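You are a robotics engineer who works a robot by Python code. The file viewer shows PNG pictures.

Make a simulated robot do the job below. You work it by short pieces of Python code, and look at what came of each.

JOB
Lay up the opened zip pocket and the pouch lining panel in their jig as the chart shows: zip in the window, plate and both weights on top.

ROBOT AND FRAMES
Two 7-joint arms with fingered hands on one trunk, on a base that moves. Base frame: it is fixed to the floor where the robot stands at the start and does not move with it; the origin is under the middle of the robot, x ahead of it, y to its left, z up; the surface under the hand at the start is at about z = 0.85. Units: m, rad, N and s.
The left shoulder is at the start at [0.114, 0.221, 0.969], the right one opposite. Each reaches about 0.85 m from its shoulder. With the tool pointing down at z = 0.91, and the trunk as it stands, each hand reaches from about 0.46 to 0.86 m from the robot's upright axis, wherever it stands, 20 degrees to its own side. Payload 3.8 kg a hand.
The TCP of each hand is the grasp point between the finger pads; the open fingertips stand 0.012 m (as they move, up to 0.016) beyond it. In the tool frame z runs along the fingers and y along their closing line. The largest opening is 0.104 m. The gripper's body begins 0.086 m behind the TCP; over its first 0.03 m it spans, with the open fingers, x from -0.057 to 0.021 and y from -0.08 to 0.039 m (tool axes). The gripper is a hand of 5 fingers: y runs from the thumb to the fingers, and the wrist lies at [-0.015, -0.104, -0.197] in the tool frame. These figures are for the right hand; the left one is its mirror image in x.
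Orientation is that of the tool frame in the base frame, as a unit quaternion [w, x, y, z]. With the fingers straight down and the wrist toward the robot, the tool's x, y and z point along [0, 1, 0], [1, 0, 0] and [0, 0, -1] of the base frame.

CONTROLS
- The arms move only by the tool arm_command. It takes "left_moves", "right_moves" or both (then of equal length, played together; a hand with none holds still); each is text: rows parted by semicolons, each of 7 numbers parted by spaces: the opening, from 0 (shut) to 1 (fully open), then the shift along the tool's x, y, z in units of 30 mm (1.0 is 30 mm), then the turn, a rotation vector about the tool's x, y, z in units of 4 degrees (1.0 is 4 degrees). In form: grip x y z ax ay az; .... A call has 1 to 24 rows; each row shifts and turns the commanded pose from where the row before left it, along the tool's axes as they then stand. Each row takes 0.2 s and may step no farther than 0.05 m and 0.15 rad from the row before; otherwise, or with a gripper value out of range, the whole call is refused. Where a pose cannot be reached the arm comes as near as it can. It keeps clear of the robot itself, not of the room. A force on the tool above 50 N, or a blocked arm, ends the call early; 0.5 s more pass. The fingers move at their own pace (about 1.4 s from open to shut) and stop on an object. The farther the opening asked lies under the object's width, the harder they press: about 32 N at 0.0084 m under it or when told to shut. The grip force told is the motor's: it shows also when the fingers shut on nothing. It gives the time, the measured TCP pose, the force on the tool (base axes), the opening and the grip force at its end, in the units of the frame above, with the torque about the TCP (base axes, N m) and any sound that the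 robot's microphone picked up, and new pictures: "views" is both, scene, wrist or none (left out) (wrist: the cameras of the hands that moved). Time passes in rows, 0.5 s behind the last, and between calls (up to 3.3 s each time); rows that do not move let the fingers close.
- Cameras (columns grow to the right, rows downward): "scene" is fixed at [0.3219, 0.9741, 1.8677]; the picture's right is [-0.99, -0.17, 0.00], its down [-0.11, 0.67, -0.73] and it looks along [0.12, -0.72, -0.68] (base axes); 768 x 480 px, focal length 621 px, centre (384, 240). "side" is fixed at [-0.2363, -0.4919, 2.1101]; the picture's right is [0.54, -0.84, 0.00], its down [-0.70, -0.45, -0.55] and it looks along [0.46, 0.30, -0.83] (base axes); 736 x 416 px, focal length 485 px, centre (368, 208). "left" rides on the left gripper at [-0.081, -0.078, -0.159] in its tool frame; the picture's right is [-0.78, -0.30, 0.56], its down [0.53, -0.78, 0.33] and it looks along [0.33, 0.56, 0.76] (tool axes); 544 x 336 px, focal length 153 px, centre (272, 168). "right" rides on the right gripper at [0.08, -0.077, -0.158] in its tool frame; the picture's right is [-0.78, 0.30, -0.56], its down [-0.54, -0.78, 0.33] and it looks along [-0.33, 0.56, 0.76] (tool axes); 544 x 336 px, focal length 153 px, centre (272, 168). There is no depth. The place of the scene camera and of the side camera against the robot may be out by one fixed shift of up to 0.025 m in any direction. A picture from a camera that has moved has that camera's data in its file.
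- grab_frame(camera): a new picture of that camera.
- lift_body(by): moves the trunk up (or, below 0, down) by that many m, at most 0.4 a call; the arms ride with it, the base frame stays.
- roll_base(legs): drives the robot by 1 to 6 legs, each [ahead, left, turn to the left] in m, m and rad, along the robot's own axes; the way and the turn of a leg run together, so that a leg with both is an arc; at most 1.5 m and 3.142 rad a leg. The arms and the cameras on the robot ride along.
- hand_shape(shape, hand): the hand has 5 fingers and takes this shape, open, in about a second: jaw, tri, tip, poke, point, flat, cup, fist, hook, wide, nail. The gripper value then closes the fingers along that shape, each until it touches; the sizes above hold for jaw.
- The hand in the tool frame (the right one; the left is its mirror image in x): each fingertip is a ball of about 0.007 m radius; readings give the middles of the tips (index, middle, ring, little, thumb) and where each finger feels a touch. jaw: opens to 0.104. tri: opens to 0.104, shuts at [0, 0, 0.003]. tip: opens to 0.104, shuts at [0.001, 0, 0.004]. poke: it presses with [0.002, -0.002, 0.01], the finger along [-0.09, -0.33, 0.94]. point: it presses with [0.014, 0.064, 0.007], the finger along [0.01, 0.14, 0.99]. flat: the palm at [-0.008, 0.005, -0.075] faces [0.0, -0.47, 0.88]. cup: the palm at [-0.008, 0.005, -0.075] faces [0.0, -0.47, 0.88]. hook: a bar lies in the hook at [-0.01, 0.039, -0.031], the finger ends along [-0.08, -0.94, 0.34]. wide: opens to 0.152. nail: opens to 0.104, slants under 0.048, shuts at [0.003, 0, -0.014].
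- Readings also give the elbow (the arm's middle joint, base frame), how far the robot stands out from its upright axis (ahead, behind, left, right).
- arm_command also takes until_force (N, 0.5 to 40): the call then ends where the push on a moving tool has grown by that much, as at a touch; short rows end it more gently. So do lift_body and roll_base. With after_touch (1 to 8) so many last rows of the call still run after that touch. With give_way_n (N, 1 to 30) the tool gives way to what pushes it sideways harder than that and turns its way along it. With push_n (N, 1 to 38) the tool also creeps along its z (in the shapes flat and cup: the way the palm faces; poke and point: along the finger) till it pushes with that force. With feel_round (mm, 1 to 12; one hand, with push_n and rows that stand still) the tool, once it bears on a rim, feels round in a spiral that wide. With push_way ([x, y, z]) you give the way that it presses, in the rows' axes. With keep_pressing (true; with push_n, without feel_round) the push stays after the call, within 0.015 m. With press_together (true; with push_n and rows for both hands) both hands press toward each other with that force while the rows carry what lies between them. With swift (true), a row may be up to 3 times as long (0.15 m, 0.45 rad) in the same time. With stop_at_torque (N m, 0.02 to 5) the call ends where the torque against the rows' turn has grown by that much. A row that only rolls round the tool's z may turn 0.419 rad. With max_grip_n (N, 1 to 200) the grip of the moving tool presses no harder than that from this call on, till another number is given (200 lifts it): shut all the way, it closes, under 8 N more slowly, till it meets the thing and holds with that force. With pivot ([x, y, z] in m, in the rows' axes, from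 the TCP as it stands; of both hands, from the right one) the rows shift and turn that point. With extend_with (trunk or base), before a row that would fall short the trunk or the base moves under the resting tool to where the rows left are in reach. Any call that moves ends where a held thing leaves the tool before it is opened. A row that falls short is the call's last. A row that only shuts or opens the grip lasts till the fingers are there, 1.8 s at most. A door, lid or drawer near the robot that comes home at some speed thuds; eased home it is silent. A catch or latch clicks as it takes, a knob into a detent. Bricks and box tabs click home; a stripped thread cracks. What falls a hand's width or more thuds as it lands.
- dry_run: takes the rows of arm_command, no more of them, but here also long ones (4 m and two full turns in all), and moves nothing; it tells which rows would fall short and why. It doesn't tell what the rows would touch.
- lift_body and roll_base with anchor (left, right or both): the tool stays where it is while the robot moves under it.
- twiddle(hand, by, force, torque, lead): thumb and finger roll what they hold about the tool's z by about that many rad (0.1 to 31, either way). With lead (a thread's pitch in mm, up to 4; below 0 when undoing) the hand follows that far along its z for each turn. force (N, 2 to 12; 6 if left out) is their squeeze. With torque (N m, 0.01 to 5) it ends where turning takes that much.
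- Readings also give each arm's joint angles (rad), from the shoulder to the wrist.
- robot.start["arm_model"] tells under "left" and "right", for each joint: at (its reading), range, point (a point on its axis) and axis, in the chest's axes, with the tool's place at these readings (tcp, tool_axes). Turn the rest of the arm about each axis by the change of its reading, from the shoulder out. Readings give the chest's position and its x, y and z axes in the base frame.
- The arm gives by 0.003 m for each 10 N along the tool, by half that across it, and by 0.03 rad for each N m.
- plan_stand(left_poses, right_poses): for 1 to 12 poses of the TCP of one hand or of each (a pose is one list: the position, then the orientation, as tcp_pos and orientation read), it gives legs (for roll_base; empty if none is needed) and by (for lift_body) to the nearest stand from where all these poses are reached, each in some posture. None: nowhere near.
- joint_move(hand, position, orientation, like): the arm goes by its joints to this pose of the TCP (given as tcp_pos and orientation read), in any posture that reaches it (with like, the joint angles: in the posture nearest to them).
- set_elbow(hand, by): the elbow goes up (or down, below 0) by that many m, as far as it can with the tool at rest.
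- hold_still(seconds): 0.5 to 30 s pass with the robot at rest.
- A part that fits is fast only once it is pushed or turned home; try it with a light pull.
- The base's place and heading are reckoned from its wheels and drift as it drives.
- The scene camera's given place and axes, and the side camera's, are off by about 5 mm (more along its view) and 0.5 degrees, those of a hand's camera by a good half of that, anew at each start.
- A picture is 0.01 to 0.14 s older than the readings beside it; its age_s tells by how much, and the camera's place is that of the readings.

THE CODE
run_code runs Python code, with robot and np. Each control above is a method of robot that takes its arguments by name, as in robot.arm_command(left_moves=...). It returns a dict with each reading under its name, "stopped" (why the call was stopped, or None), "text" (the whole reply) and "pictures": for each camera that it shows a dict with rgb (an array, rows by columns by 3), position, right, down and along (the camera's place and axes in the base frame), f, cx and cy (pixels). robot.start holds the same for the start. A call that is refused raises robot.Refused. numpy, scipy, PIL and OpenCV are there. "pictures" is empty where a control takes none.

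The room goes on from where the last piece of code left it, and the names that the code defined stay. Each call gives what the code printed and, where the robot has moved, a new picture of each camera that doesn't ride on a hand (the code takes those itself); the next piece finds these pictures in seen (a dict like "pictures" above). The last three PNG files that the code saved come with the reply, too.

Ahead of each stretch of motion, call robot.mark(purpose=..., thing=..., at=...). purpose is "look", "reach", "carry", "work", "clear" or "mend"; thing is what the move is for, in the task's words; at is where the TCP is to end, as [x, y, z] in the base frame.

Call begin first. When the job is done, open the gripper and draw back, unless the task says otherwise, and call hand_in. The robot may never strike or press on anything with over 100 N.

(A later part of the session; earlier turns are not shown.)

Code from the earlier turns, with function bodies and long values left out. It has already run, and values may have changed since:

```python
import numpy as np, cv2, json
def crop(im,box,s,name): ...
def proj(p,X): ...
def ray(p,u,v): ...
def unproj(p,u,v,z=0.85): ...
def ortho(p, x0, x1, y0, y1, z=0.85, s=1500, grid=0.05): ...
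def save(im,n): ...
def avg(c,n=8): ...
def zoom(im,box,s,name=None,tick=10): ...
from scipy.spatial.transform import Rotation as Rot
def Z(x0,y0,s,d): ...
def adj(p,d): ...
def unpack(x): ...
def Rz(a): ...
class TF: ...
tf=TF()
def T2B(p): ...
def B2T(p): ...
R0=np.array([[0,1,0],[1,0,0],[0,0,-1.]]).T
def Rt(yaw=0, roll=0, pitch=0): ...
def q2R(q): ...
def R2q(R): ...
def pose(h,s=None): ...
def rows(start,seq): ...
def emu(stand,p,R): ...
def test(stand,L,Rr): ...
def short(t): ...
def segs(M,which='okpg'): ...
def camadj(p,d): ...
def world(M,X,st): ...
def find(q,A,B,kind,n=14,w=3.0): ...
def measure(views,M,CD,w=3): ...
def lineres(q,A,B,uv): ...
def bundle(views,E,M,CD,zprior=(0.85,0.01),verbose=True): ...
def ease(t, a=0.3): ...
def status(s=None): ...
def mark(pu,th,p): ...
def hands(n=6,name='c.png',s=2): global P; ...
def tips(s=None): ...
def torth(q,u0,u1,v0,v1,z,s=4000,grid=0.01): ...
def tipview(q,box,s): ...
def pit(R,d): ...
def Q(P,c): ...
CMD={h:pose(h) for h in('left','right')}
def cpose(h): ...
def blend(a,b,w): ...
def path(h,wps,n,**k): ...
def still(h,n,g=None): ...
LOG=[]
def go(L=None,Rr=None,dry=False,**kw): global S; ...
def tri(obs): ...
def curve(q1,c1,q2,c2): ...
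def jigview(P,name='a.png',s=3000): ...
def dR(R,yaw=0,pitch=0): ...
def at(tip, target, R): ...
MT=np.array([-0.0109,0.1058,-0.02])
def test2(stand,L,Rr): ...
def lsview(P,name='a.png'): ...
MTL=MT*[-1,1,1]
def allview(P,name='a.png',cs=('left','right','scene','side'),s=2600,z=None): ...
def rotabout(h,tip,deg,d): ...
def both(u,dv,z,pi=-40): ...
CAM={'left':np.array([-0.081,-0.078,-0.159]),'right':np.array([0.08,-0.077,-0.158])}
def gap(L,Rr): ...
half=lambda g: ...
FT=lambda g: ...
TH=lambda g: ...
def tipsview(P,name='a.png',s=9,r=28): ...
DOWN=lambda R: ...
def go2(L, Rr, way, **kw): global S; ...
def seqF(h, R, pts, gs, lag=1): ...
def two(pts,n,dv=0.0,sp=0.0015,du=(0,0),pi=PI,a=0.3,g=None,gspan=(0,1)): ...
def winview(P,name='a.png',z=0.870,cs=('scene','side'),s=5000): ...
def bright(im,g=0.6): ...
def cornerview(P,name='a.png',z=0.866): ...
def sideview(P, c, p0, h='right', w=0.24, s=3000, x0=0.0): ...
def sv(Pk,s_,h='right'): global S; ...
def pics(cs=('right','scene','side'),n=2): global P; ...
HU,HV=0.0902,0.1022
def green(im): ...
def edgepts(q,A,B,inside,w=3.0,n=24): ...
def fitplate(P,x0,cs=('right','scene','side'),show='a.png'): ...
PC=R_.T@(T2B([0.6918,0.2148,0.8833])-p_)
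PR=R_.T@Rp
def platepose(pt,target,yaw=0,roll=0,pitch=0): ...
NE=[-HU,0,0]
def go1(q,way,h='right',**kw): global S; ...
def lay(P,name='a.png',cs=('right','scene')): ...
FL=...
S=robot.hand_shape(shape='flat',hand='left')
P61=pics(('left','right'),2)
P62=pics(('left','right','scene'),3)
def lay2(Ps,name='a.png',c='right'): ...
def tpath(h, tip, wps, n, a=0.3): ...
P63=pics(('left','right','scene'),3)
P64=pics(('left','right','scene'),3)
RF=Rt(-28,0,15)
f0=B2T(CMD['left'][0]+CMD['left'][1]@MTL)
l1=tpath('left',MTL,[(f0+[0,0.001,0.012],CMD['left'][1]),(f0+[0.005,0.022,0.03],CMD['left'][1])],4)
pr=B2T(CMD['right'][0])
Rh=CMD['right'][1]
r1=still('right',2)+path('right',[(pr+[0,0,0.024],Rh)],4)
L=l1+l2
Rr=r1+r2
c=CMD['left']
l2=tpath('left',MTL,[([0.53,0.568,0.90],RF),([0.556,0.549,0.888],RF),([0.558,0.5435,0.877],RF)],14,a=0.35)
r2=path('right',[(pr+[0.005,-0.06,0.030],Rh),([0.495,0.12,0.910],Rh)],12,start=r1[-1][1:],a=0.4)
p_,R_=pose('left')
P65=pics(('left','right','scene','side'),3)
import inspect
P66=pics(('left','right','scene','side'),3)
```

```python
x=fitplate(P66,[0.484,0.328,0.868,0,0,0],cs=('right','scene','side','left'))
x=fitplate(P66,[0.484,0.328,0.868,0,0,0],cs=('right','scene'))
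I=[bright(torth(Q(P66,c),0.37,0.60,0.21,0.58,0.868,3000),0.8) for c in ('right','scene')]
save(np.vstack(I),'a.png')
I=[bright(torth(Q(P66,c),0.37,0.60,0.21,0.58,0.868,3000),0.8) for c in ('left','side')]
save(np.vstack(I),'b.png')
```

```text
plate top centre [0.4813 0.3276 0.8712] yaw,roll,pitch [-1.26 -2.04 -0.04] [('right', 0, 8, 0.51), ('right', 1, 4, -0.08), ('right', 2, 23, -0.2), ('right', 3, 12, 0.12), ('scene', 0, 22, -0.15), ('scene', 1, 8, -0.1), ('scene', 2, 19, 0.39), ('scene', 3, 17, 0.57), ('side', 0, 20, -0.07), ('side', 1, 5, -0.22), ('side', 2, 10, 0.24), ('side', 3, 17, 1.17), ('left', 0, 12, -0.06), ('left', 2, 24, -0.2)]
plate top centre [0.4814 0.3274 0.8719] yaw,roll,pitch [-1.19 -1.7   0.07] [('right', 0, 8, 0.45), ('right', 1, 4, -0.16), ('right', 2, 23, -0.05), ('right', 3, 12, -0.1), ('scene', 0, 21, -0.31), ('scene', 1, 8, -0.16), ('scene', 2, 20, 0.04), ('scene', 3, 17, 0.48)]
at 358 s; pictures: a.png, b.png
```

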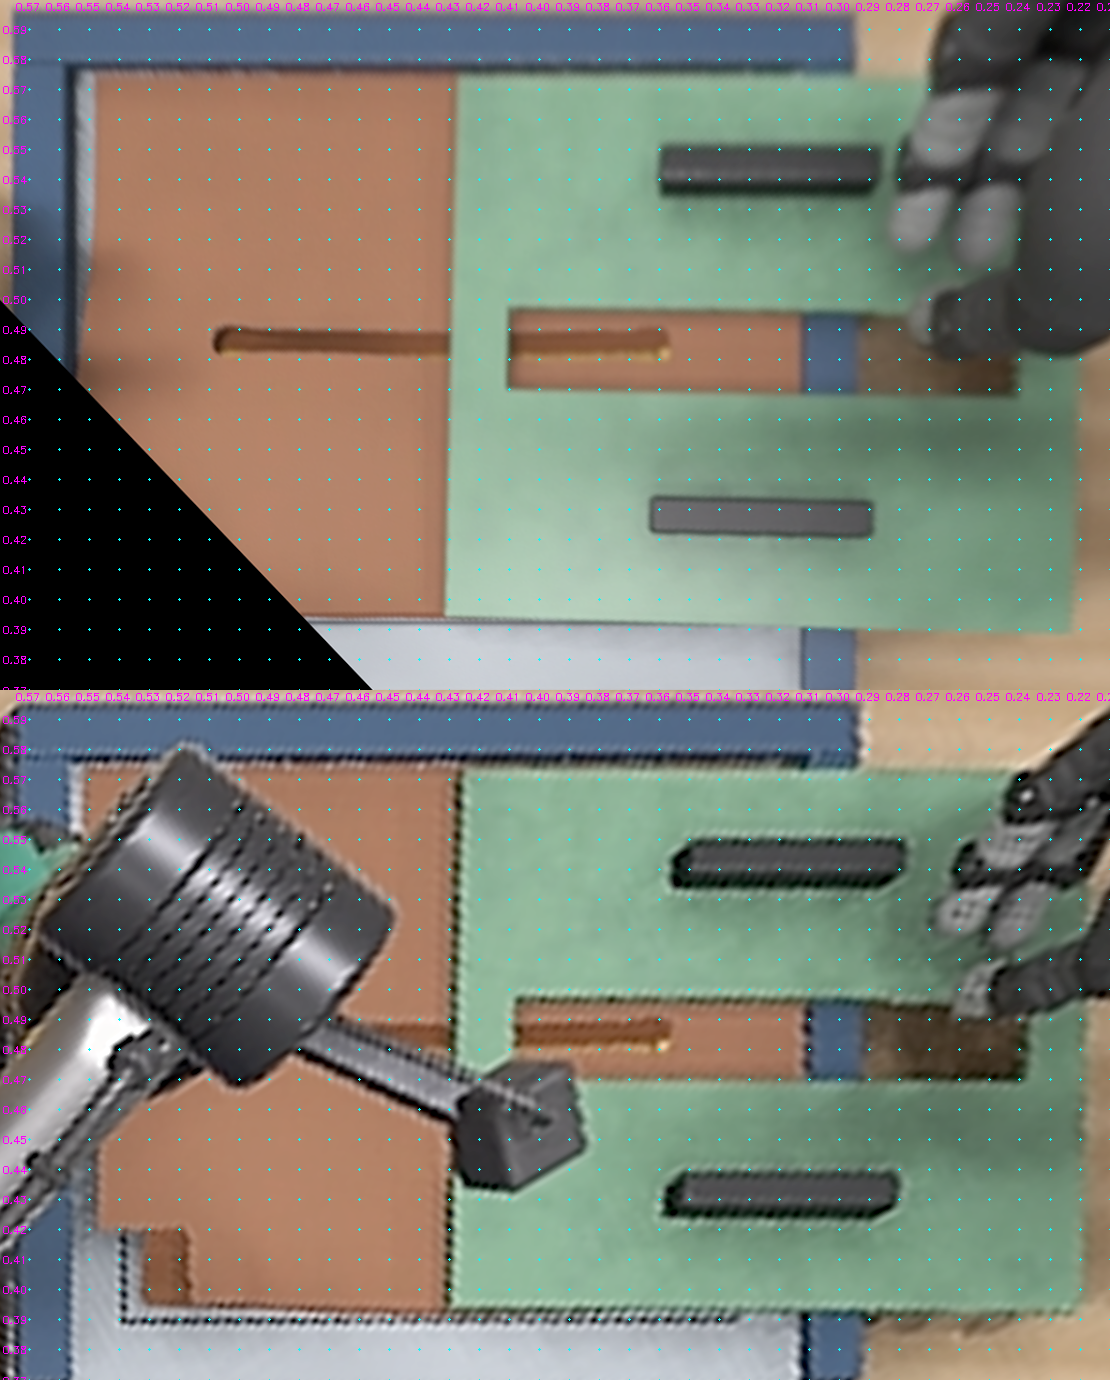

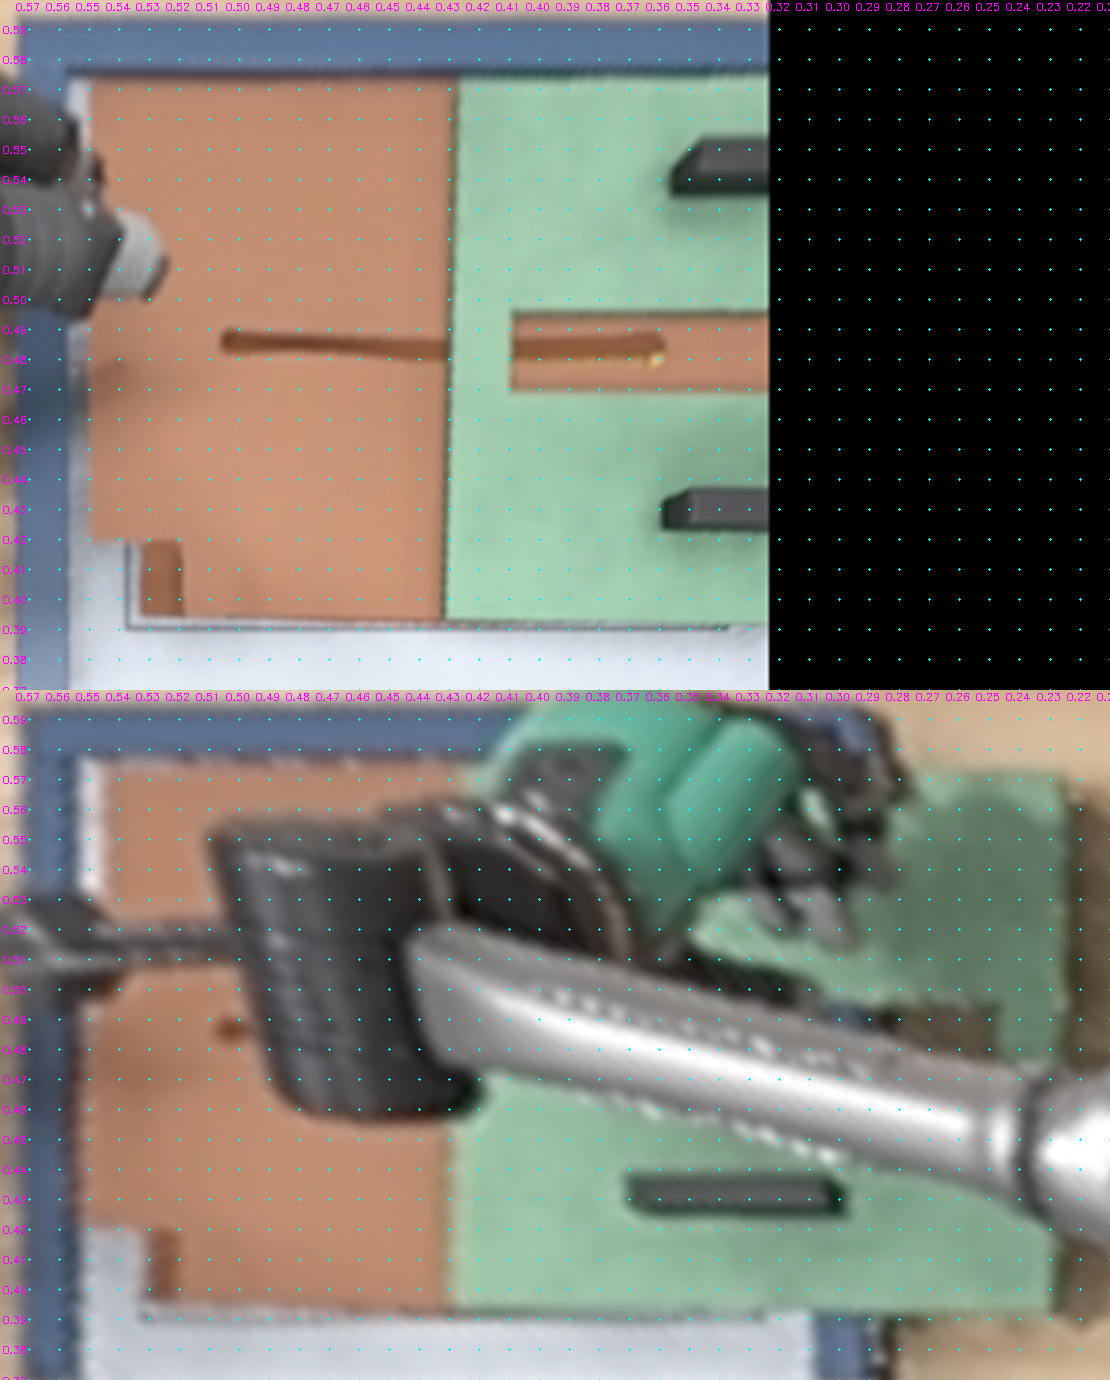

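```python
np.set_printoptions(suppress=True,precision=4,linewidth=200)
for i,s in enumerate(LOG):
    try:
        o=f"{i} t{s['clock']} "
        for h in('left','right'):
            p,R=pose(h,s); F=Rz(-tf.th)@np.array(s[h+'_force'])
            o+=f"| {h[0]} {s.get(h+'_shape','')[:4]} {np.round(B2T(p),3)} F{np.round(F,1)} w{s[h+'_gripper_width']:.3f} gf{s[h+'_grasp_force']} "
        print(o,(s['stopped'] or '')[:30])
    except Exception as e: print(i,e)
```

```text
.448 0.362 0.906] F[-0.3 -0.2  0.1] w0.000 gf6.3  
5 t54.4 | l tri [0.455 0.505 0.879] F[-0.  -0.6  2.9] w0.003 gf12.6 | r tri [0.463 0.361 0.879] F[0.  2.1 1.9] w0.000 gf8.3  
6 t61.3 | l tri [0.454 0.505 0.875] F[-1.1  0.2  3.1] w0.068 gf6.6 | r tri [0.464 0.362 0.875] F[-1.6  1.   3.1] w0.074 gf4.4  
7 t64.3 | l tri [0.47  0.506 0.879] F[-4.2  0.2  5.7] w0.065 gf0.0 | r tri [0.486 0.365 0.879] F[-1.4  0.1  4.7] w0.085 gf0.1  
8 t66.5 | l tri [0.475 0.5   0.878] F[ 0.1 -0.2 -0.5] w0.057 gf0.1 | r tri [0.501 0.364 0.877] F[-0.5 -0.6 -0.5] w0.050 gf0.0  
9 t68.0 | l tri [0.476 0.501 0.874] F[0.  1.2 7.4] w0.057 gf0.1 | r tri [0.501 0.364 0.875] F[ 0.  -2.3  6.2] w0.052 gf0.1  
10 t70.9 | l tri [0.46  0.502 0.873] F[-0.5  0.9 11.7] w0.095 gf11.2 | r tri [0.476 0.364 0.873] F[ 2.5 -2.9  5.9] w0.097 gf0.1  
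11 t74.9 | l tri [0.532 0.462 0.881] F[ 1.3 -0.6  0.6] w0.031 gf0.0 | r tri [0.364 0.385 0.899] F[0.2 0.5 0.9] w0.103 gf0.1  
12 t77.5 | l tri [0.533 0.462 0.875] F[-0.3  0.3  0.1] w0.031 gf0.0 | r flat [0.359 0.408 0.84 ] F[ 0.3  0.2 -1.4] w0.000 gf0.1  
13 t79.2 | l tri [0.533 0.46  0.874] F[0.7 0.4 4. ] w0.032 gf0.0 | r flat [0.361 0.41  0.83 ] F[-0.9 -0.2  1.7] w0.000 gf0.1  
14 t82.6 | l tri [0.532 0.463 0.873] F[0.2 0.1 5.6] w0.024 gf1.6 | r flat [0.323 0.411 0.827] F[ 4.5 -0.5  6.4] w0.000 gf0.0  
15 t86.2 | l tri [0.536 0.463 0.874] F[-2.7 -2.7  6.6] w0.023 gf0.4 | r flat [0.361 0.467 0.831] F[-0.9 -0.6  0.7] w0.000 gf0.1  
16 t89.6 | l tri [0.537 0.463 0.874] F[-3.2 -2.3  6.7] w0.023 gf0.6 | r flat [0.329 0.468 0.828] F[ 7.4 -0.6  4.6] w0.000 gf0.1  
17 t107.8 | l tri [0.546 0.438 0.894] F[-0.   0.7  0.3] w0.032 gf0.1 | r flat [0.331 0.347 0.853] F[-0.2 -0.9 -0.7] w0.000 gf0.0  
18 t110.3 | l tri [0.53  0.372 0.878] F[-0.1  0.3  0.8] w0.032 gf0.0 | r flat [0.386 0.269 0.845] F[ 0.7 -0.1  0.6] w0.000 gf0.1  
19 t112.0 | l tri [0.529 0.371 0.876] F[ 2.7 -1.2  6.9] w0.031 gf0.1 | r flat [0.387 0.27  0.836] F[0.1 0.6 4.2] w0.000 gf0.0  
20 t115.1 | l tri [0.529 0.371 0.876] F[-0.3 -1.6  6.1] w0.031 gf0.1 | r flat [0.355 0.272 0.836] F[4.4 0.2 6.6] w0.000 gf0.1  
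21 t120.3 | l tri [0.453 0.596 0.904] F[-0.1  0.1  0.1] w0.031 gf0.0 | r flat [0.314 0.469 0.854] F[ 0.3 -0.2  0.5] w0.000 gf0.1  
22 t123.1 | l flat [0.456 0.592 0.835] F[-0.   0.4 -0.8] w0.096 gf0.1 | r flat [0.309 0.472 0.831] F[-1.1  0.2  0.6] w0.000 gf0.0  
23 t124.8 | l flat [0.456 0.594 0.83 ] F[-0.3  0.7  4.6] w0.096 gf0.0 | r flat [0.308 0.472 0.828] F[-1.5  0.   4.5] w0.000 gf0.1  
24 t127.9 | l flat [0.491 0.596 0.831] F[-6.4  0.5  6.6] w0.096 gf0.0 | r flat [0.31  0.473 0.828] F[3.2 0.9 5.9] w0.000 gf0.1  
25 t129.6 | l flat [0.489 0.602 0.831] F[-4.  -2.   4.5] w0.096 gf0.1 | r flat [0.312 0.477 0.829] F[ 0.9 -3.3  7.2] w0.000 gf0.0  
26 t153.2 | l flat [0.493 0.473 0.868] F[0.3 1.4 1. ] w0.096 gf0.1 | r flat [0.372 0.286 0.868] F[-0.7 -0.1 -0.5] w0.000 gf0.1  
27 t154.9 | l flat [0.492 0.452 0.836] F[ 0.6 -0.6  1.2] w0.096 gf0.1 | r flat [0.38  0.277 0.837] F[-0.2  0.3  0.7] w0.000 gf0.0  
28 t156.6 | l flat [0.492 0.452 0.833] F[-0.3  1.4  3.4] w0.096 gf0.0 | r flat [0.378 0.278 0.833] F[-1.5 -2.6  4.6] w0.000 gf0.1  
29 t159.0 | l flat [0.49  0.446 0.835] F[-0.8  2.1  4.2] w0.096 gf0.0 | r flat [0.36  0.274 0.835] F[4.3 1.4 4.5] w0.000 gf0.0  
30 t160.3 | l flat [0.491 0.442 0.836] F[-1.4  2.5  3.4] w0.096 gf0.1 | r flat [0.36  0.274 0.837] F[ 2.5 -1.2  6.4] w0.000 gf0.0  
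31 t183.0 | l flat [0.492 0.434 0.91 ] F[-0.4 -0.3  0. ] w0.096 gf0.0 | r flat [0.418 0.226 0.908] F[-0.5 -0.5  0.2] w0.000 gf0.0  
32 t185.1 | l flat [0.299 0.435 0.909] F[ 0.2 -0.  -0.1] w0.096 gf0.1 | r flat [0.227 0.228 0.908] F[0.2 0.7 1.7] w0.000 gf0.1  
33 t189.8 | l tri [0.366 0.221 0.844] F[-0.  -0.9  0.2] w0.092 gf0.1 | r tri [0.364 0.067 0.846] F[-0.1 -0.6 -0.5] w0.090 gf0.0  
34 t190.9 | l tri [0.372 0.219 0.83 ] F[ 0.6  0.2 -1.1] w0.092 gf0.0 | r tri [0.373 0.066 0.83 ] F[-0.5  0.   1. ] w0.090 gf0.1  
35 t193.2 | l tri [0.343 0.219 0.827] F[1.4 0.2 4.6] w0.093 gf0.1 | r tri [0.345 0.067 0.826] F[-0.3 -0.2  4.3] w0.091 gf0.0  
36 t194.9 | l tri [0.318 0.22  0.827] F[ 1.  -0.3  3.6] w0.090 gf0.1 | r tri [0.32  0.068 0.827] F[0.4 1.  5.1] w0.090 gf0.1  
37 t197.7 | l tri [0.354 0.214 0.853] F[-0.3  0.3 -0.3] w0.025 gf0.0 | r tri [0.355 0.075 0.854] F[-0.2  0.7 -0.3] w0.025 gf0.0  
38 t200.8 | l tri [0.345 0.213 0.861] F[-0.3 -0.7  3.7] w0.000 gf7.8 | r tri [0.346 0.075 0.86 ] F[-0.3  0.5  2.8] w0.000 gf7.8  
39 t203.9 | l tri [0.464 0.215 1.054] F[-0.  -2.5  0.9] w0.000 gf8.2 | r tri [0.465 0.072 1.054] F[-0.4  3.1  0. ] w0.000 gf7.6  
40 t208.3 | l tri [0.558 0.504 1.049] F[-0.4 -1.7  0.6] w0.000 gf7.9 | r tri [0.554 0.365 1.049] F[0.3 1.9 0.3] w0.000 gf7.7  
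41 t211.8 | l tri [0.427 0.504 0.895] F[ 0.7 -1.  -0.3] w0.000 gf7.9 | r tri [0.423 0.365 0.894] F[-0.5  1.6 -0.1] w0.000 gf7.8  
42 t213.3 | l tri [0.415 0.505 0.886] F[-0.  -0.6  0.5] w0.000 gf8.6 | r tri [0.413 0.365 0.886] F[-0.3  1.2 -1. ] w0.000 gf7.7  
43 t214.2 | l tri [0.412 0.505 0.886] F[-0.3 -0.8  0.9] w0.000 gf7.9 | r tri [0.41  0.366 0.884] F[-0.1  0.7  0.5] w0.000 gf7.4  
44 t216.6 | l tri [0.415 0.501 0.89 ] F[0.  0.3 0.3] w0.020 gf0.1 | r tri [0.413 0.363 0.892] F[ 0.1 -0.4  0. ] w0.022 gf0.0  
45 t217.5 | l tri [0.411 0.501 0.892] F[ 0.4 -0.5  0.7] w0.020 gf0.1 | r tri [0.412 0.363 0.89 ] F[ 0.3  1.1 -0.1] w0.022 gf0.1  
46 t219.3 | l tri [0.361 0.512 0.897] F[-0.7 -0.2 -0.7] w0.036 gf0.0 | r tri [0.361 0.35  0.896] F[-0.5 -0.4  1.2] w0.036 gf0.1  
47 t221.5 | l tri [0.363 0.553 0.854] F[ 0.1 -0.9  0.1] w0.088 gf0.1 | r tri [0.363 0.311 0.854] F[ 0.4 -0.3  0.4] w0.088 gf0.0  
48 t222.4 | l tri [0.363 0.552 0.846] F[-0.9  0.  -0.1] w0.088 gf0.0 | r tri [0.364 0.309 0.846] F[0.3 0.2 0.5] w0.088 gf0.1  
49 t224.5 | l tri [0.368 0.552 0.841] F[-1.2 -0.5  4. ] w0.087 gf0.1 | r tri [0.369 0.308 0.841] F[-1.3  1.6  1.9] w0.089 gf0.1  
50 t227.6 | l tri [0.331 0.749 0.968] F[ 0.4 -0.8 -0.1] w0.096 gf0.1 | r tri [0.46  0.221 0.964] F[-0.7  1.   0.6] w0.102 gf0.1  
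51 t253.7 | l tri [0.517 0.748 0.969] F[ 0.3 -0.7  0.3] w0.096 gf0.1 | r wide [0.645 0.218 0.967] F[-0.4  0.1 -0.4] w0.151 gf0.0  
52 t272.3 | l tri [0.517 0.748 0.969] F[-0.2 -0.8  0.2] w0.096 gf0.0 | r wide [0.694 0.214 0.861] F[ 0.  -0.4 -0.3] w0.140 gf0.0  
53 t281.2 | l tri [0.517 0.748 0.969] F[-0.5 -0.1 -0.7] w0.096 gf0.0 | r wide [0.694 0.214 0.863] F[1.9 0.3 5. ] w0.121 gf0.0  
54 t290.2 | l tri [0.517 0.747 0.968] F[-0.3  0.3  0.3] w0.096 gf0.1 | r wide [0.694 0.215 0.863] F[3.4 0.1 8.7] w0.112 gf25.7  
55 t293.5 | l tri [0.517 0.748 0.968] F[-0.8 -0.5  0.1] w0.096 gf0.1 | r wide [0.694 0.214 0.898] F[ 0.6 -0.1 -2.4] w0.110 gf26.1  
56 t306.1 | l tri [0.517 0.748 0.968] F[-0.3 -0.8 -0.4] w0.096 gf0.0 | r wide [0.484 0.43  0.911] F[-0.1 -0.8 -3. ] w0.110 gf26.3  
57 t312.4 | l tri [0.517 0.748 0.968] F[-0.3  0.1  0.3] w0.096 gf0.1 | r wide [0.484 0.431 0.9  ] F[ 0.3 -0.4 -2.5] w0.109 gf25.9  
58 t316.9 | l tri [0.517 0.748 0.968] F[-0.6  0.4 -0.3] w0.096 gf0.0 | r wide [0.49  0.432 0.879] F[-1.3 -0.6  3.1] w0.109 gf25.8  
59 t332.5 | l tri [0.517 0.748 0.968] F[-0.5  0.  -0.1] w0.096 gf0.0 | r wide [0.486 0.431 0.88 ] F[ 1.9 -0.5  2.9] w0.109 gf26.9  
60 t344.1 | l flat [0.373 0.619 0.877] F[-0.3 -0.5  0.7] w0.096 gf0.1 | r wide [0.485 0.432 0.88 ] F[-1.  -1.3  0.4] w0.109 gf26.3  
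61 t346.7 | l flat [0.368 0.616 0.874] F[1.6 1.1 4.2] w0.096 gf0.0 | r wide [0.485 0.432 0.88 ] F[-0.5  0.2  0.2] w0.109 gf25.9  
62 t348.5 | l flat [0.358 0.586 0.895] F[-0.4  0.4  0.4] w0.096 gf0.2 | r wide [0.485 0.432 0.88 ] F[-0.7 -0.   1.6] w0.109 gf26.5  
63 t350.8 | l flat [0.353 0.585 0.888] F[ 1.4 -0.1  3.5] w0.096 gf0.1 | r wide [0.485 0.432 0.88 ] F[-0.7 -0.1  1.6] w0.109 gf26.1  
64 t352.9 | l flat [0.348 0.585 0.89 ] F[-0.7 -0.7  5. ] w0.096 gf0.1 | r wide [0.485 0.432 0.88 ] F[-0.1 -0.3 -0.8] w0.109 gf26.0  
65 t356.0 | l flat [0.42  0.613 0.908] F[-0.4  0.9  0.3] w0.096 gf0.1 | r wide [0.494 0.288 0.913] F[0.4 0.  0.2] w0.062 gf0.1  stopped in row 14 (right hand)
at 358 s; pictures: none, as the robot has not moved
```

```python
for i in (13,14,16,19,20,23,24,28,29,35,36,49,60,61,62,63,64):
    s=LOG[i]
    print('---',i,s['clock'])
    for h in('left','right'):
        if i>=60 and h=='right': continue
        p,R=pose(h,s); ft=np.array(s[h+'_fingertips']); tp=np.array([B2T(p+R@f) for f in ft])
        F=Rz(-tf.th)@np.array(s[h+'_force'])
        print(h,s[h+'_shape'],'ypr',np.round(Rot.from_matrix(Rz(-tf.th)@R@R0.T).as_euler('ZXY',degrees=True),1),'F',F.round(1),'T',(Rz(-tf.th)@np.array(s[h+'_ft_torque'])).round(2),'idx',tp[0],'mid',tp[1],'ring',tp[2],'th',tp[4])
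    for l in s['text'].split('\n'):
        if 'touch' in l or 'feel' in l: print('    >',l[:300])
```

```text
--- 13 79.2
left tri ypr [-40.2  -2.9  -0.5] F [0.7 0.4 4. ] T [-0.   -0.02 -0.06] idx [0.545  0.4386 0.8714] mid [0.555  0.4528 0.8697] ring [0.5456 0.4863 0.9286] th [0.5142 0.4761 0.871 ]
right flat ypr [ 35.1   2.7 -11.3] F [-0.9 -0.2  1.7] T [ 0.06 -0.15 -0.01] idx [0.4267 0.4686 0.8692] mid [0.4496 0.4573 0.8694] ring [0.4561 0.4339 0.8706] th [0.376  0.4682 0.8891]
--- 14 82.6
left tri ypr [-40.2  -2.9  -0.5] F [0.2 0.1 5.6] T [-0.03 -0.03  0.02] idx [0.539  0.446  0.8705] mid [0.5513 0.4593 0.8698] ring [0.5455 0.4876 0.9336] th [0.5193 0.4719 0.8718]
right flat ypr [ 34.4   2.5 -12.1] F [ 4.5 -0.5  6.4] T [ 0.27 -0.45 -0.24] idx [0.3909 0.4691 0.8712] mid [0.4119 0.4563 0.868 ] ring [0.4166 0.4337 0.868 ] th [0.3382 0.4681 0.8868]
    > right_touch: [-, [-0.0113, 0.1053, -0.0129], -, -, -]
--- 16 89.6
left tri ypr [-40.   -3.1   0. ] F [-3.2 -2.3  6.7] T [0.03 0.16 0.06] idx [0.5439 0.4465 0.8699] mid [0.5554 0.4578 0.8698] ring [0.5492 0.4885 0.9292] th [0.5196 0.4724 0.8716]
right flat ypr [ 34.4   2.3 -11.9] F [ 7.4 -0.6  4.6] T [ 0.22 -0.33 -0.25] idx [0.3969 0.527  0.8717] mid [0.4178 0.5142 0.8685] ring [0.423  0.4911 0.8699] th [0.3442 0.526  0.8873]
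--- 19 112.0
left tri ypr [-49.9  -1.1   4.5] F [ 2.7 -1.2  6.9] T [-0.12 -0.1   0.04] idx [0.5359 0.3489 0.8696] mid [0.5503 0.36   0.8695] ring [0.5471 0.39   0.9306] th [0.5143 0.3905 0.8751]
right flat ypr [64.8  1.8 -6.4] F [0.1 0.6 4.2] T [ 0.31 -0.19 -0.06] idx [0.4173 0.359  0.8709] mid [0.4429 0.3606 0.869 ] ring [0.4584 0.3423 0.8691] th [0.373  0.3329 0.8904]
--- 20 115.1
left tri ypr [-50.1  -1.2   4.7] F [-0.3 -1.6  6.1] T [-0.12 -0.09 -0.02] idx [0.5353 0.3483 0.8695] mid [0.5489 0.3593 0.8698] ring [0.5467 0.3893 0.9306] th [0.5138 0.39   0.8752]
right flat ypr [64.   1.6 -7.2] F [4.4 0.2 6.6] T [ 0.53 -0.2  -0.43] idx [0.3856 0.3599 0.8719] mid [0.4101 0.3598 0.8684] ring [0.4264 0.3426 0.8704] th [0.3408 0.3342 0.8908]
    > right_touch: [-, [-0.0117, 0.1052, -0.0142], -, -, -]
--- 23 124.8
left flat ypr [-69.9  -1.8 -10. ] F [-0.3  0.7  4.6] T [-0.5  -0.25  0.04] idx [0.4781 0.5055 0.8721] mid [0.5035 0.502  0.8694] ring [0.5205 0.5185 0.8691] th [0.4372 0.5349 0.8869]
right flat ypr [ 30.    1.7 -11.2] F [-1.5  0.   4.5] T [ 0.19 -0.5  -0.01] idx [0.381  0.5257 0.8706] mid [0.4027 0.5123 0.8688] ring [0.4052 0.4885 0.8691] th [0.3285 0.529  0.8864]
--- 24 127.9
left flat ypr [-71.3  -1.4 -10.3] F [-6.4  0.5  6.6] T [-0.6  -0.45 -0.61] idx [0.5098 0.5071 0.8741] mid [0.5323 0.5039 0.8687] ring [0.5526 0.5191 0.8714] th [0.4696 0.5377 0.8884]
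right flat ypr [ 29.9   1.8 -11.4] F [3.2 0.9 5.9] T [ 0.19 -0.47 -0.1 ] idx [0.3829 0.5271 0.8712] mid [0.4041 0.5127 0.869 ] ring [0.407  0.4899 0.8697] th [0.3303 0.5304 0.8869]
    > left_touch: [-, [0.0085, 0.1054, -0.0126], -, -, -]
    > right_touch: [-, [-0.011, 0.1046, -0.0141], -, -, -]
--- 28 156.6
left flat ypr [-61.9  -1.9  -7.9] F [-0.3  1.4  3.4] T [-0.35 -0.2   0.06] idx [0.5264 0.3665 0.8726] mid [0.5511 0.3669 0.8683] ring [0.5666 0.3853 0.8694] th [0.4822 0.3896 0.889 ]
right flat ypr [62.   1.8 -7.6] F [-1.5 -2.6  4.6] T [ 0.44 -0.29 -0.06] idx [0.4121 0.3641 0.8702] mid [0.4373 0.3645 0.8678] ring [0.4524 0.3454 0.8685] th [0.3664 0.3399 0.8888]
    > left_touch: [-, [0.0113, 0.1073, -0.0137], -, -, -]
    > right_touch: [-, [-0.0116, 0.1069, -0.0146], -, -, -]
--- 29 159.0
left flat ypr [-61.7  -2.1  -8. ] F [-0.8  2.1  4.2] T [-0.42 -0.22  0.15] idx [0.525  0.3603 0.8741] mid [0.5486 0.362  0.8677] ring [0.5651 0.3793 0.8708] th [0.4807 0.3833 0.8905]
right flat ypr [61.3  1.8 -7.9] F [4.3 1.4 4.5] T [ 0.43 -0.17 -0.34] idx [0.3953 0.3603 0.8726] mid [0.421  0.3584 0.8691] ring [0.4353 0.3411 0.8709] th [0.3493 0.3366 0.891 ]
    > left_touch: [-, [0.0122, 0.1041, -0.0126], -, -, -]
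    > right_touch: [-, [-0.0117, 0.1064, -0.0137], -, -, -]
--- 35 193.2
left tri ypr [-14.   -0.2 -38.3] F [1.4 0.2 4.6] T [-0.03 -0.17  0.02] idx [0.3845 0.2    0.8571] mid [0.3892 0.2152 0.8568] ring [0.3113 0.2527 0.8661] th [0.3036 0.2281 0.7906]
right tri ypr [ 13.7  -0.1 -38.2] F [-0.3 -0.2  4.3] T [ 0.07 -0.17  0.03] idx [0.3863 0.0863 0.8564] mid [0.3903 0.0692 0.8564] ring [0.3124 0.0329 0.8655] th [0.305  0.0568 0.7908]
--- 36 194.9
left tri ypr [-14.   -0.1 -38.2] F [ 1.  -0.3  3.6] T [-0.04 -0.15  0.  ] idx [0.3574 0.2005 0.8564] mid [0.3615 0.2174 0.8564] ring [0.2858 0.2539 0.8669] th [0.2779 0.2294 0.7915]
right tri ypr [ 13.8  -0.1 -38.3] F [0.4 1.  5.1] T [ 0.03 -0.16 -0.06] idx [0.3604 0.0882 0.8574] mid [0.3641 0.0695 0.8565] ring [0.2873 0.0346 0.8663] th [0.28   0.0585 0.7916]
--- 49 224.5
left tri ypr [-13.9  10.  -38.4] F [-1.2 -0.5  4. ] T [-0.07 -0.16 -0.06] idx [0.4066 0.5283 0.8687] mid [0.41   0.5441 0.8701] ring [0.3338 0.5784 0.8835] th [0.332  0.5662 0.8062]
right tri ypr [ 14.4 -10.2 -38.6] F [-1.3  1.6  1.9] T [ 0.01 -0.15  0.11] idx [0.4079 0.3326 0.8683] mid [0.4099 0.3144 0.87  ] ring [0.3347 0.2811 0.883 ] th [0.3315 0.2917 0.8065]
    > left_touch: [[-0.0095, 0.0478, 0.0073], -, -, -, -]
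    > right_touch: [-, [-0.0126, 0.0479, 0.0061], -, -, -]
--- 60 344.1
left flat ypr [-48.1   2.4  11.9] F [-0.3 -0.5  0.7] T [-0.01 -0.    0.  ] idx [0.4303 0.5376 0.8799] mid [0.4536 0.5461 0.8741] ring [0.4638 0.5653 0.8818] th [0.3862 0.5426 0.9089]
    > right_touch: [[0.0072, 0.0574, -0.0021], [-0.0116, 0.0578, 0.0042], [-0.0263, 0.0568, -0.0011], -, [0.001, -0.0644, -0.0009]]
--- 61 346.7
left flat ypr [-48.    1.2  13.5] F [1.6 1.1 4.2] T [-0.29 -0.33  0.09] idx [0.4263 0.5348 0.8747] mid [0.4492 0.5422 0.87  ] ring [0.4598 0.5627 0.8758] th [0.3832 0.5395 0.9052]
    > left_touch: [-, [0.0064, 0.1157, -0.0198], -, -, -]
    > right_touch: [[0.0068, 0.0579, -0.0026], [-0.0111, 0.0591, 0.0038], [-0.0253, 0.057, -0.0011], -, [0.0011, -0.0644, -0.0009]]
--- 62 348.5
left flat ypr [-28.   -0.6  22. ] F [-0.4  0.4  0.4] T [ 0.02 -0.02 -0.01] idx [0.4394 0.5299 0.8812] mid [0.4565 0.546  0.8729] ring [0.4614 0.5675 0.8805] th [0.4021 0.5181 0.917 ]
    > right_touch: [[0.0064, 0.0577, -0.0018], [-0.0116, 0.0584, 0.0044], [-0.0276, 0.0568, -0.0006], -, [0.0002, -0.0638, -0.0012]]
--- 63 350.8
left flat ypr [-27.9  -1.   21.1] F [ 1.4 -0.1  3.5] T [-0.1  -0.35  0.06] idx [0.4348 0.5288 0.8763] mid [0.4531 0.5436 0.868 ] ring [0.4566 0.5664 0.8754] th [0.3972 0.5174 0.9119]
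    > left_touch: [-, [0.0116, 0.1087, -0.0139], -, -, -]
    > right_touch: [[0.0073, 0.0579, -0.0018], [-0.0109, 0.0577, 0.0045], [-0.0267, 0.057, -0.0007], -, [0.0011, -0.0641, -0.0012]]
--- 64 352.9
left flat ypr [-28.2  -0.8  20.9] F [-0.7 -0.7  5. ] T [-0.23 -0.48 -0.03] idx [0.4288 0.5289 0.8781] mid [0.4466 0.5439 0.8688] ring [0.4508 0.5665 0.8774] th [0.391  0.5177 0.9135]
    > right_touch: [[0.0072, 0.0583, -0.002], [-0.0112, 0.0568, 0.0033], [-0.0271, 0.0568, -0.0009], -, [0.0006, -0.0654, -0.0003]]
at 358 s; pictures: none, as the robot has not moved
```

```python
print(go.__code__.co_filename, platepose.__code__.co_filename, go1.__code__.co_filename)
src=inspect.getsource(inspect.getmodule(go1)) if False else None
import linecache
fn=go1.__code__.co_filename
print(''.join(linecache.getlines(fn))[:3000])
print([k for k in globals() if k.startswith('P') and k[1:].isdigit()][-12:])
```

```text
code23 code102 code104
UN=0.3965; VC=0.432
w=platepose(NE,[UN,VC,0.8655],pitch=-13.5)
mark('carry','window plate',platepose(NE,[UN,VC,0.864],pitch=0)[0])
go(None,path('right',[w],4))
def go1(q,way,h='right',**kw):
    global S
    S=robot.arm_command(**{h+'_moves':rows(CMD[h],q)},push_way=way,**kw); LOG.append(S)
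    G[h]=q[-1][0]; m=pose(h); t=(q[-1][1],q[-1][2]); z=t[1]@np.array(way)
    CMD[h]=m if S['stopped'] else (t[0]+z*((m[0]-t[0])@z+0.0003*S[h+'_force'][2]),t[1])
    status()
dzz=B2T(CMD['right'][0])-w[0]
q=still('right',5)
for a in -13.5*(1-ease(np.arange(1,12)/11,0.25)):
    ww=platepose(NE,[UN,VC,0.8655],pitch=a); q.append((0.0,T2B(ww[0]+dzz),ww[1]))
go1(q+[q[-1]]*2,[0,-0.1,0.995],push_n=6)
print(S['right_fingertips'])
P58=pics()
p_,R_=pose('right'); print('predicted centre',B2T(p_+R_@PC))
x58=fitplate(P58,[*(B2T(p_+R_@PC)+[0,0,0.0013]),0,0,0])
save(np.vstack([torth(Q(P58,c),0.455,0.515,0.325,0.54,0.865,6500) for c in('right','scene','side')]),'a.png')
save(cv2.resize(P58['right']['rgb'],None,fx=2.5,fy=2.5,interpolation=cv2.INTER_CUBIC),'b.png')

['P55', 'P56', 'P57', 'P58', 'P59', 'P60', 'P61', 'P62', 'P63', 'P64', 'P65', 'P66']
at 358 s; pictures: none, as the robot has not moved
```

```python
ks=[k for k in linecache.cache if k.startswith('code')]
ks=sorted(ks,key=lambda k:int(k[4:])); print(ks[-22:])
for k in ks:
    if 105<=int(k[4:])<=ks[-7:][0].__len__()*0+125:
        t=''.join(linecache.getlines(k))
        if 'go(' in t or 'go1(' in t or 'go2(' in t:
            if 'inspect' not in t: print('#####',k); print(t[:1500])
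```

```text
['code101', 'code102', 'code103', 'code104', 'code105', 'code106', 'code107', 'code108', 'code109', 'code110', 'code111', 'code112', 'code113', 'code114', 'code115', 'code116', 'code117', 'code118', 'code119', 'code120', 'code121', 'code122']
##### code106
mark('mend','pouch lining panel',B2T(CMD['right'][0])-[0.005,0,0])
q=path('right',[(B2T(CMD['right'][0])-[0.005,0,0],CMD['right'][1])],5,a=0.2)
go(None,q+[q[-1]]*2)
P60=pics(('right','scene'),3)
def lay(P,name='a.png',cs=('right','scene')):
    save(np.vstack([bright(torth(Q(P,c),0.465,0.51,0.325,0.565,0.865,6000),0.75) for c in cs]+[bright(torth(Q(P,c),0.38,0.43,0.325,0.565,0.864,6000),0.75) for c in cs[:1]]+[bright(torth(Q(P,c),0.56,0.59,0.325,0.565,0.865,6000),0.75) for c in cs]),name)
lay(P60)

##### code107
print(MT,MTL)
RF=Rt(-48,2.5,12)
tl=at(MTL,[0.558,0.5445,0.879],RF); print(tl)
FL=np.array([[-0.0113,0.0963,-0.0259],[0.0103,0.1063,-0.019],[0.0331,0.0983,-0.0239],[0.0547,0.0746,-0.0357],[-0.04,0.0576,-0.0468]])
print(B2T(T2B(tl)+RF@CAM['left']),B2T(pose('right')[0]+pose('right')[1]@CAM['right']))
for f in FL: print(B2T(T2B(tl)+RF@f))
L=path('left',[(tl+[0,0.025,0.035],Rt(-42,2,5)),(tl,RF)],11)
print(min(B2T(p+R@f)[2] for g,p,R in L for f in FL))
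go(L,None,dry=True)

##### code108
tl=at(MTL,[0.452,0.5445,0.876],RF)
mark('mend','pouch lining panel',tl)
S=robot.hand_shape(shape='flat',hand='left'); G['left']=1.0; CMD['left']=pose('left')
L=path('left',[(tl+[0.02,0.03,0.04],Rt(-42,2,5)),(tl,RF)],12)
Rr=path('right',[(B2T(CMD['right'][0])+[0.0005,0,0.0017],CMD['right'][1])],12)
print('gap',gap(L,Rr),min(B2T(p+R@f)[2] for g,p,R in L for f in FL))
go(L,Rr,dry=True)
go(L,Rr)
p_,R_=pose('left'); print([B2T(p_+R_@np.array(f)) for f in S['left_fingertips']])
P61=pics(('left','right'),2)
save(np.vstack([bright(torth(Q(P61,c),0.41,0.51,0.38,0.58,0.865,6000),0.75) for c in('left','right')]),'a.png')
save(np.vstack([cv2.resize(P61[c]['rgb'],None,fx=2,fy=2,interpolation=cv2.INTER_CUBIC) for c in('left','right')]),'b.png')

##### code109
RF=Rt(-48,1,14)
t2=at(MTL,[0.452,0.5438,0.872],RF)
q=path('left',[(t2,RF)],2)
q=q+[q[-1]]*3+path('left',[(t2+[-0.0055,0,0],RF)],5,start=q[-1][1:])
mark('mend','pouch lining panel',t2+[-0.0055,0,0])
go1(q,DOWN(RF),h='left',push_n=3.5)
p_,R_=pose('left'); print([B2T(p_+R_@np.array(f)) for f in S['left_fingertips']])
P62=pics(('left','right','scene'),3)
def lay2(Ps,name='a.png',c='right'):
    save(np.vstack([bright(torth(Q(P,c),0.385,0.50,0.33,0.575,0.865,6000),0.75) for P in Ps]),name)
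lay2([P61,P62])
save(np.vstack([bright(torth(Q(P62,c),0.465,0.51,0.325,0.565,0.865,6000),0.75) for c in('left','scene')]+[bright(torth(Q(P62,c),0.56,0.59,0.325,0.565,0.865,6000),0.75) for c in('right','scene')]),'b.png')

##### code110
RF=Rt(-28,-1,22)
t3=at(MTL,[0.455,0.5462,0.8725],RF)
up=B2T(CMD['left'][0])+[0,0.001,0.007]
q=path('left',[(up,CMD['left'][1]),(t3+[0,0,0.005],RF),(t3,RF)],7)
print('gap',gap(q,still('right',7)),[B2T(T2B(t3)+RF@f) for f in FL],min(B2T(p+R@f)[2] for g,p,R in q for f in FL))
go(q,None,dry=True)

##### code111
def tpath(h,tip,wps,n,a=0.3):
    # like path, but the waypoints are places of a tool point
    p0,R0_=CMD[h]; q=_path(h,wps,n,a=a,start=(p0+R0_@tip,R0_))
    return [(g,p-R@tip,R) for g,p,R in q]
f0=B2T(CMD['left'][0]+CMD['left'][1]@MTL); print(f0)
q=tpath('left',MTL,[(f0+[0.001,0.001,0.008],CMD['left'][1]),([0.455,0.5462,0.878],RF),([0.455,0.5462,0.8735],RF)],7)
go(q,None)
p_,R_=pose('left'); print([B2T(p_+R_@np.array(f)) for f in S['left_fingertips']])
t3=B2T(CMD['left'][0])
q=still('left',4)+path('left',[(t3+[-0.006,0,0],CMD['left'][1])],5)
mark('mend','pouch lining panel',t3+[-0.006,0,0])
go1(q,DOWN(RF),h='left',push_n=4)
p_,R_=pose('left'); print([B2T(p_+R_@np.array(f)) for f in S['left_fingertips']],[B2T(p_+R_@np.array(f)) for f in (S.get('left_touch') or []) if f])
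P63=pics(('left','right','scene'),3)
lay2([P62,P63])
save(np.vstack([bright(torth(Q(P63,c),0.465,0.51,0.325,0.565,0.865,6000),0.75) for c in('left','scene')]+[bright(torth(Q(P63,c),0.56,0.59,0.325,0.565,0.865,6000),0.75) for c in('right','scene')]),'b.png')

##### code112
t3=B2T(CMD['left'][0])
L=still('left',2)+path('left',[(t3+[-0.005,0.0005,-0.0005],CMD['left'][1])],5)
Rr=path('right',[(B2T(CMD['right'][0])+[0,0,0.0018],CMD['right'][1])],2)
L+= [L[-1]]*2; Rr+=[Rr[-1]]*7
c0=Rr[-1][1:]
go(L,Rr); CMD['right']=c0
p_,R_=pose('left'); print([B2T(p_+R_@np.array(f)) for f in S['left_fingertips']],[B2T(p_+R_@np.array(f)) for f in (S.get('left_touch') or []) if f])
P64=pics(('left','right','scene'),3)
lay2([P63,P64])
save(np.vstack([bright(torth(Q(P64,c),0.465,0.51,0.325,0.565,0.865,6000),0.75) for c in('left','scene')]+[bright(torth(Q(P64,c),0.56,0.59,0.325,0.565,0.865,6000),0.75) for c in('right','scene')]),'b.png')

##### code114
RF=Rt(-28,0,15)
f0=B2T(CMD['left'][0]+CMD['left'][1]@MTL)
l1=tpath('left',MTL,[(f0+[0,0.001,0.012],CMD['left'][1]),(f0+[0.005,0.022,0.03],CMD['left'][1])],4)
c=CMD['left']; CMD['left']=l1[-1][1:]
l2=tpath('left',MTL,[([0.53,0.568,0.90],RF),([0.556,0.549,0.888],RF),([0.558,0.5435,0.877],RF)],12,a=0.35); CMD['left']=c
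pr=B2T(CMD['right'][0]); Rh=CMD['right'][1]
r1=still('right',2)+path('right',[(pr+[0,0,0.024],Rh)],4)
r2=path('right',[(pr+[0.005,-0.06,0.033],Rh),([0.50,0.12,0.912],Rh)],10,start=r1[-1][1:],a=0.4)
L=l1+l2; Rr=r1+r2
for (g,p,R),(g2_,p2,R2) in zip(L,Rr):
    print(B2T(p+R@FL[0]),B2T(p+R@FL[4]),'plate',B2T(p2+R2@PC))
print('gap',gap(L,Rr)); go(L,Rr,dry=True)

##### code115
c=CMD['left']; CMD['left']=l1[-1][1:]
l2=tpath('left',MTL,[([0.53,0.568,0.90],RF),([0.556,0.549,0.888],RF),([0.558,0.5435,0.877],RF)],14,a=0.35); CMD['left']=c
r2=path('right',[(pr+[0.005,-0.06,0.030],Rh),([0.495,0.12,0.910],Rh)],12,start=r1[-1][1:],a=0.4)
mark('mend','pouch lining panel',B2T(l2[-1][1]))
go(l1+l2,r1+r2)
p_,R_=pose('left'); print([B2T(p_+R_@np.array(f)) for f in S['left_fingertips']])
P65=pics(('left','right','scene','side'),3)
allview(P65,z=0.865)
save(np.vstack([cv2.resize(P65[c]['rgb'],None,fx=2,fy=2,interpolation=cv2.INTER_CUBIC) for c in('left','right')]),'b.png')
at 358 s; pictures: none, as the robot has not moved
```

```python
rowsI=[]
for c in ('left','right','scene'):
    rowsI.append(np.hstack([bright(torth(Q(Pp,c),0.385,0.50,0.49,0.575,0.864,4000),0.75) for Pp in (P61,P62,P63,P64,P66) if c in Pp][-4:]))
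save(np.vstack(rowsI),'a.png')
rowsI=[]
for c in ('left','right','scene'):
    rowsI.append(np.hstack([bright(torth(Q(Pp,c),0.50,0.595,0.49,0.575,0.864,4000),0.75) for Pp in (P61,P62,P63,P64,P66) if c in Pp][-4:]))
save(np.vstack(rowsI),'b.png')
```

```text
at 358 s; pictures: a.png, b.png
```

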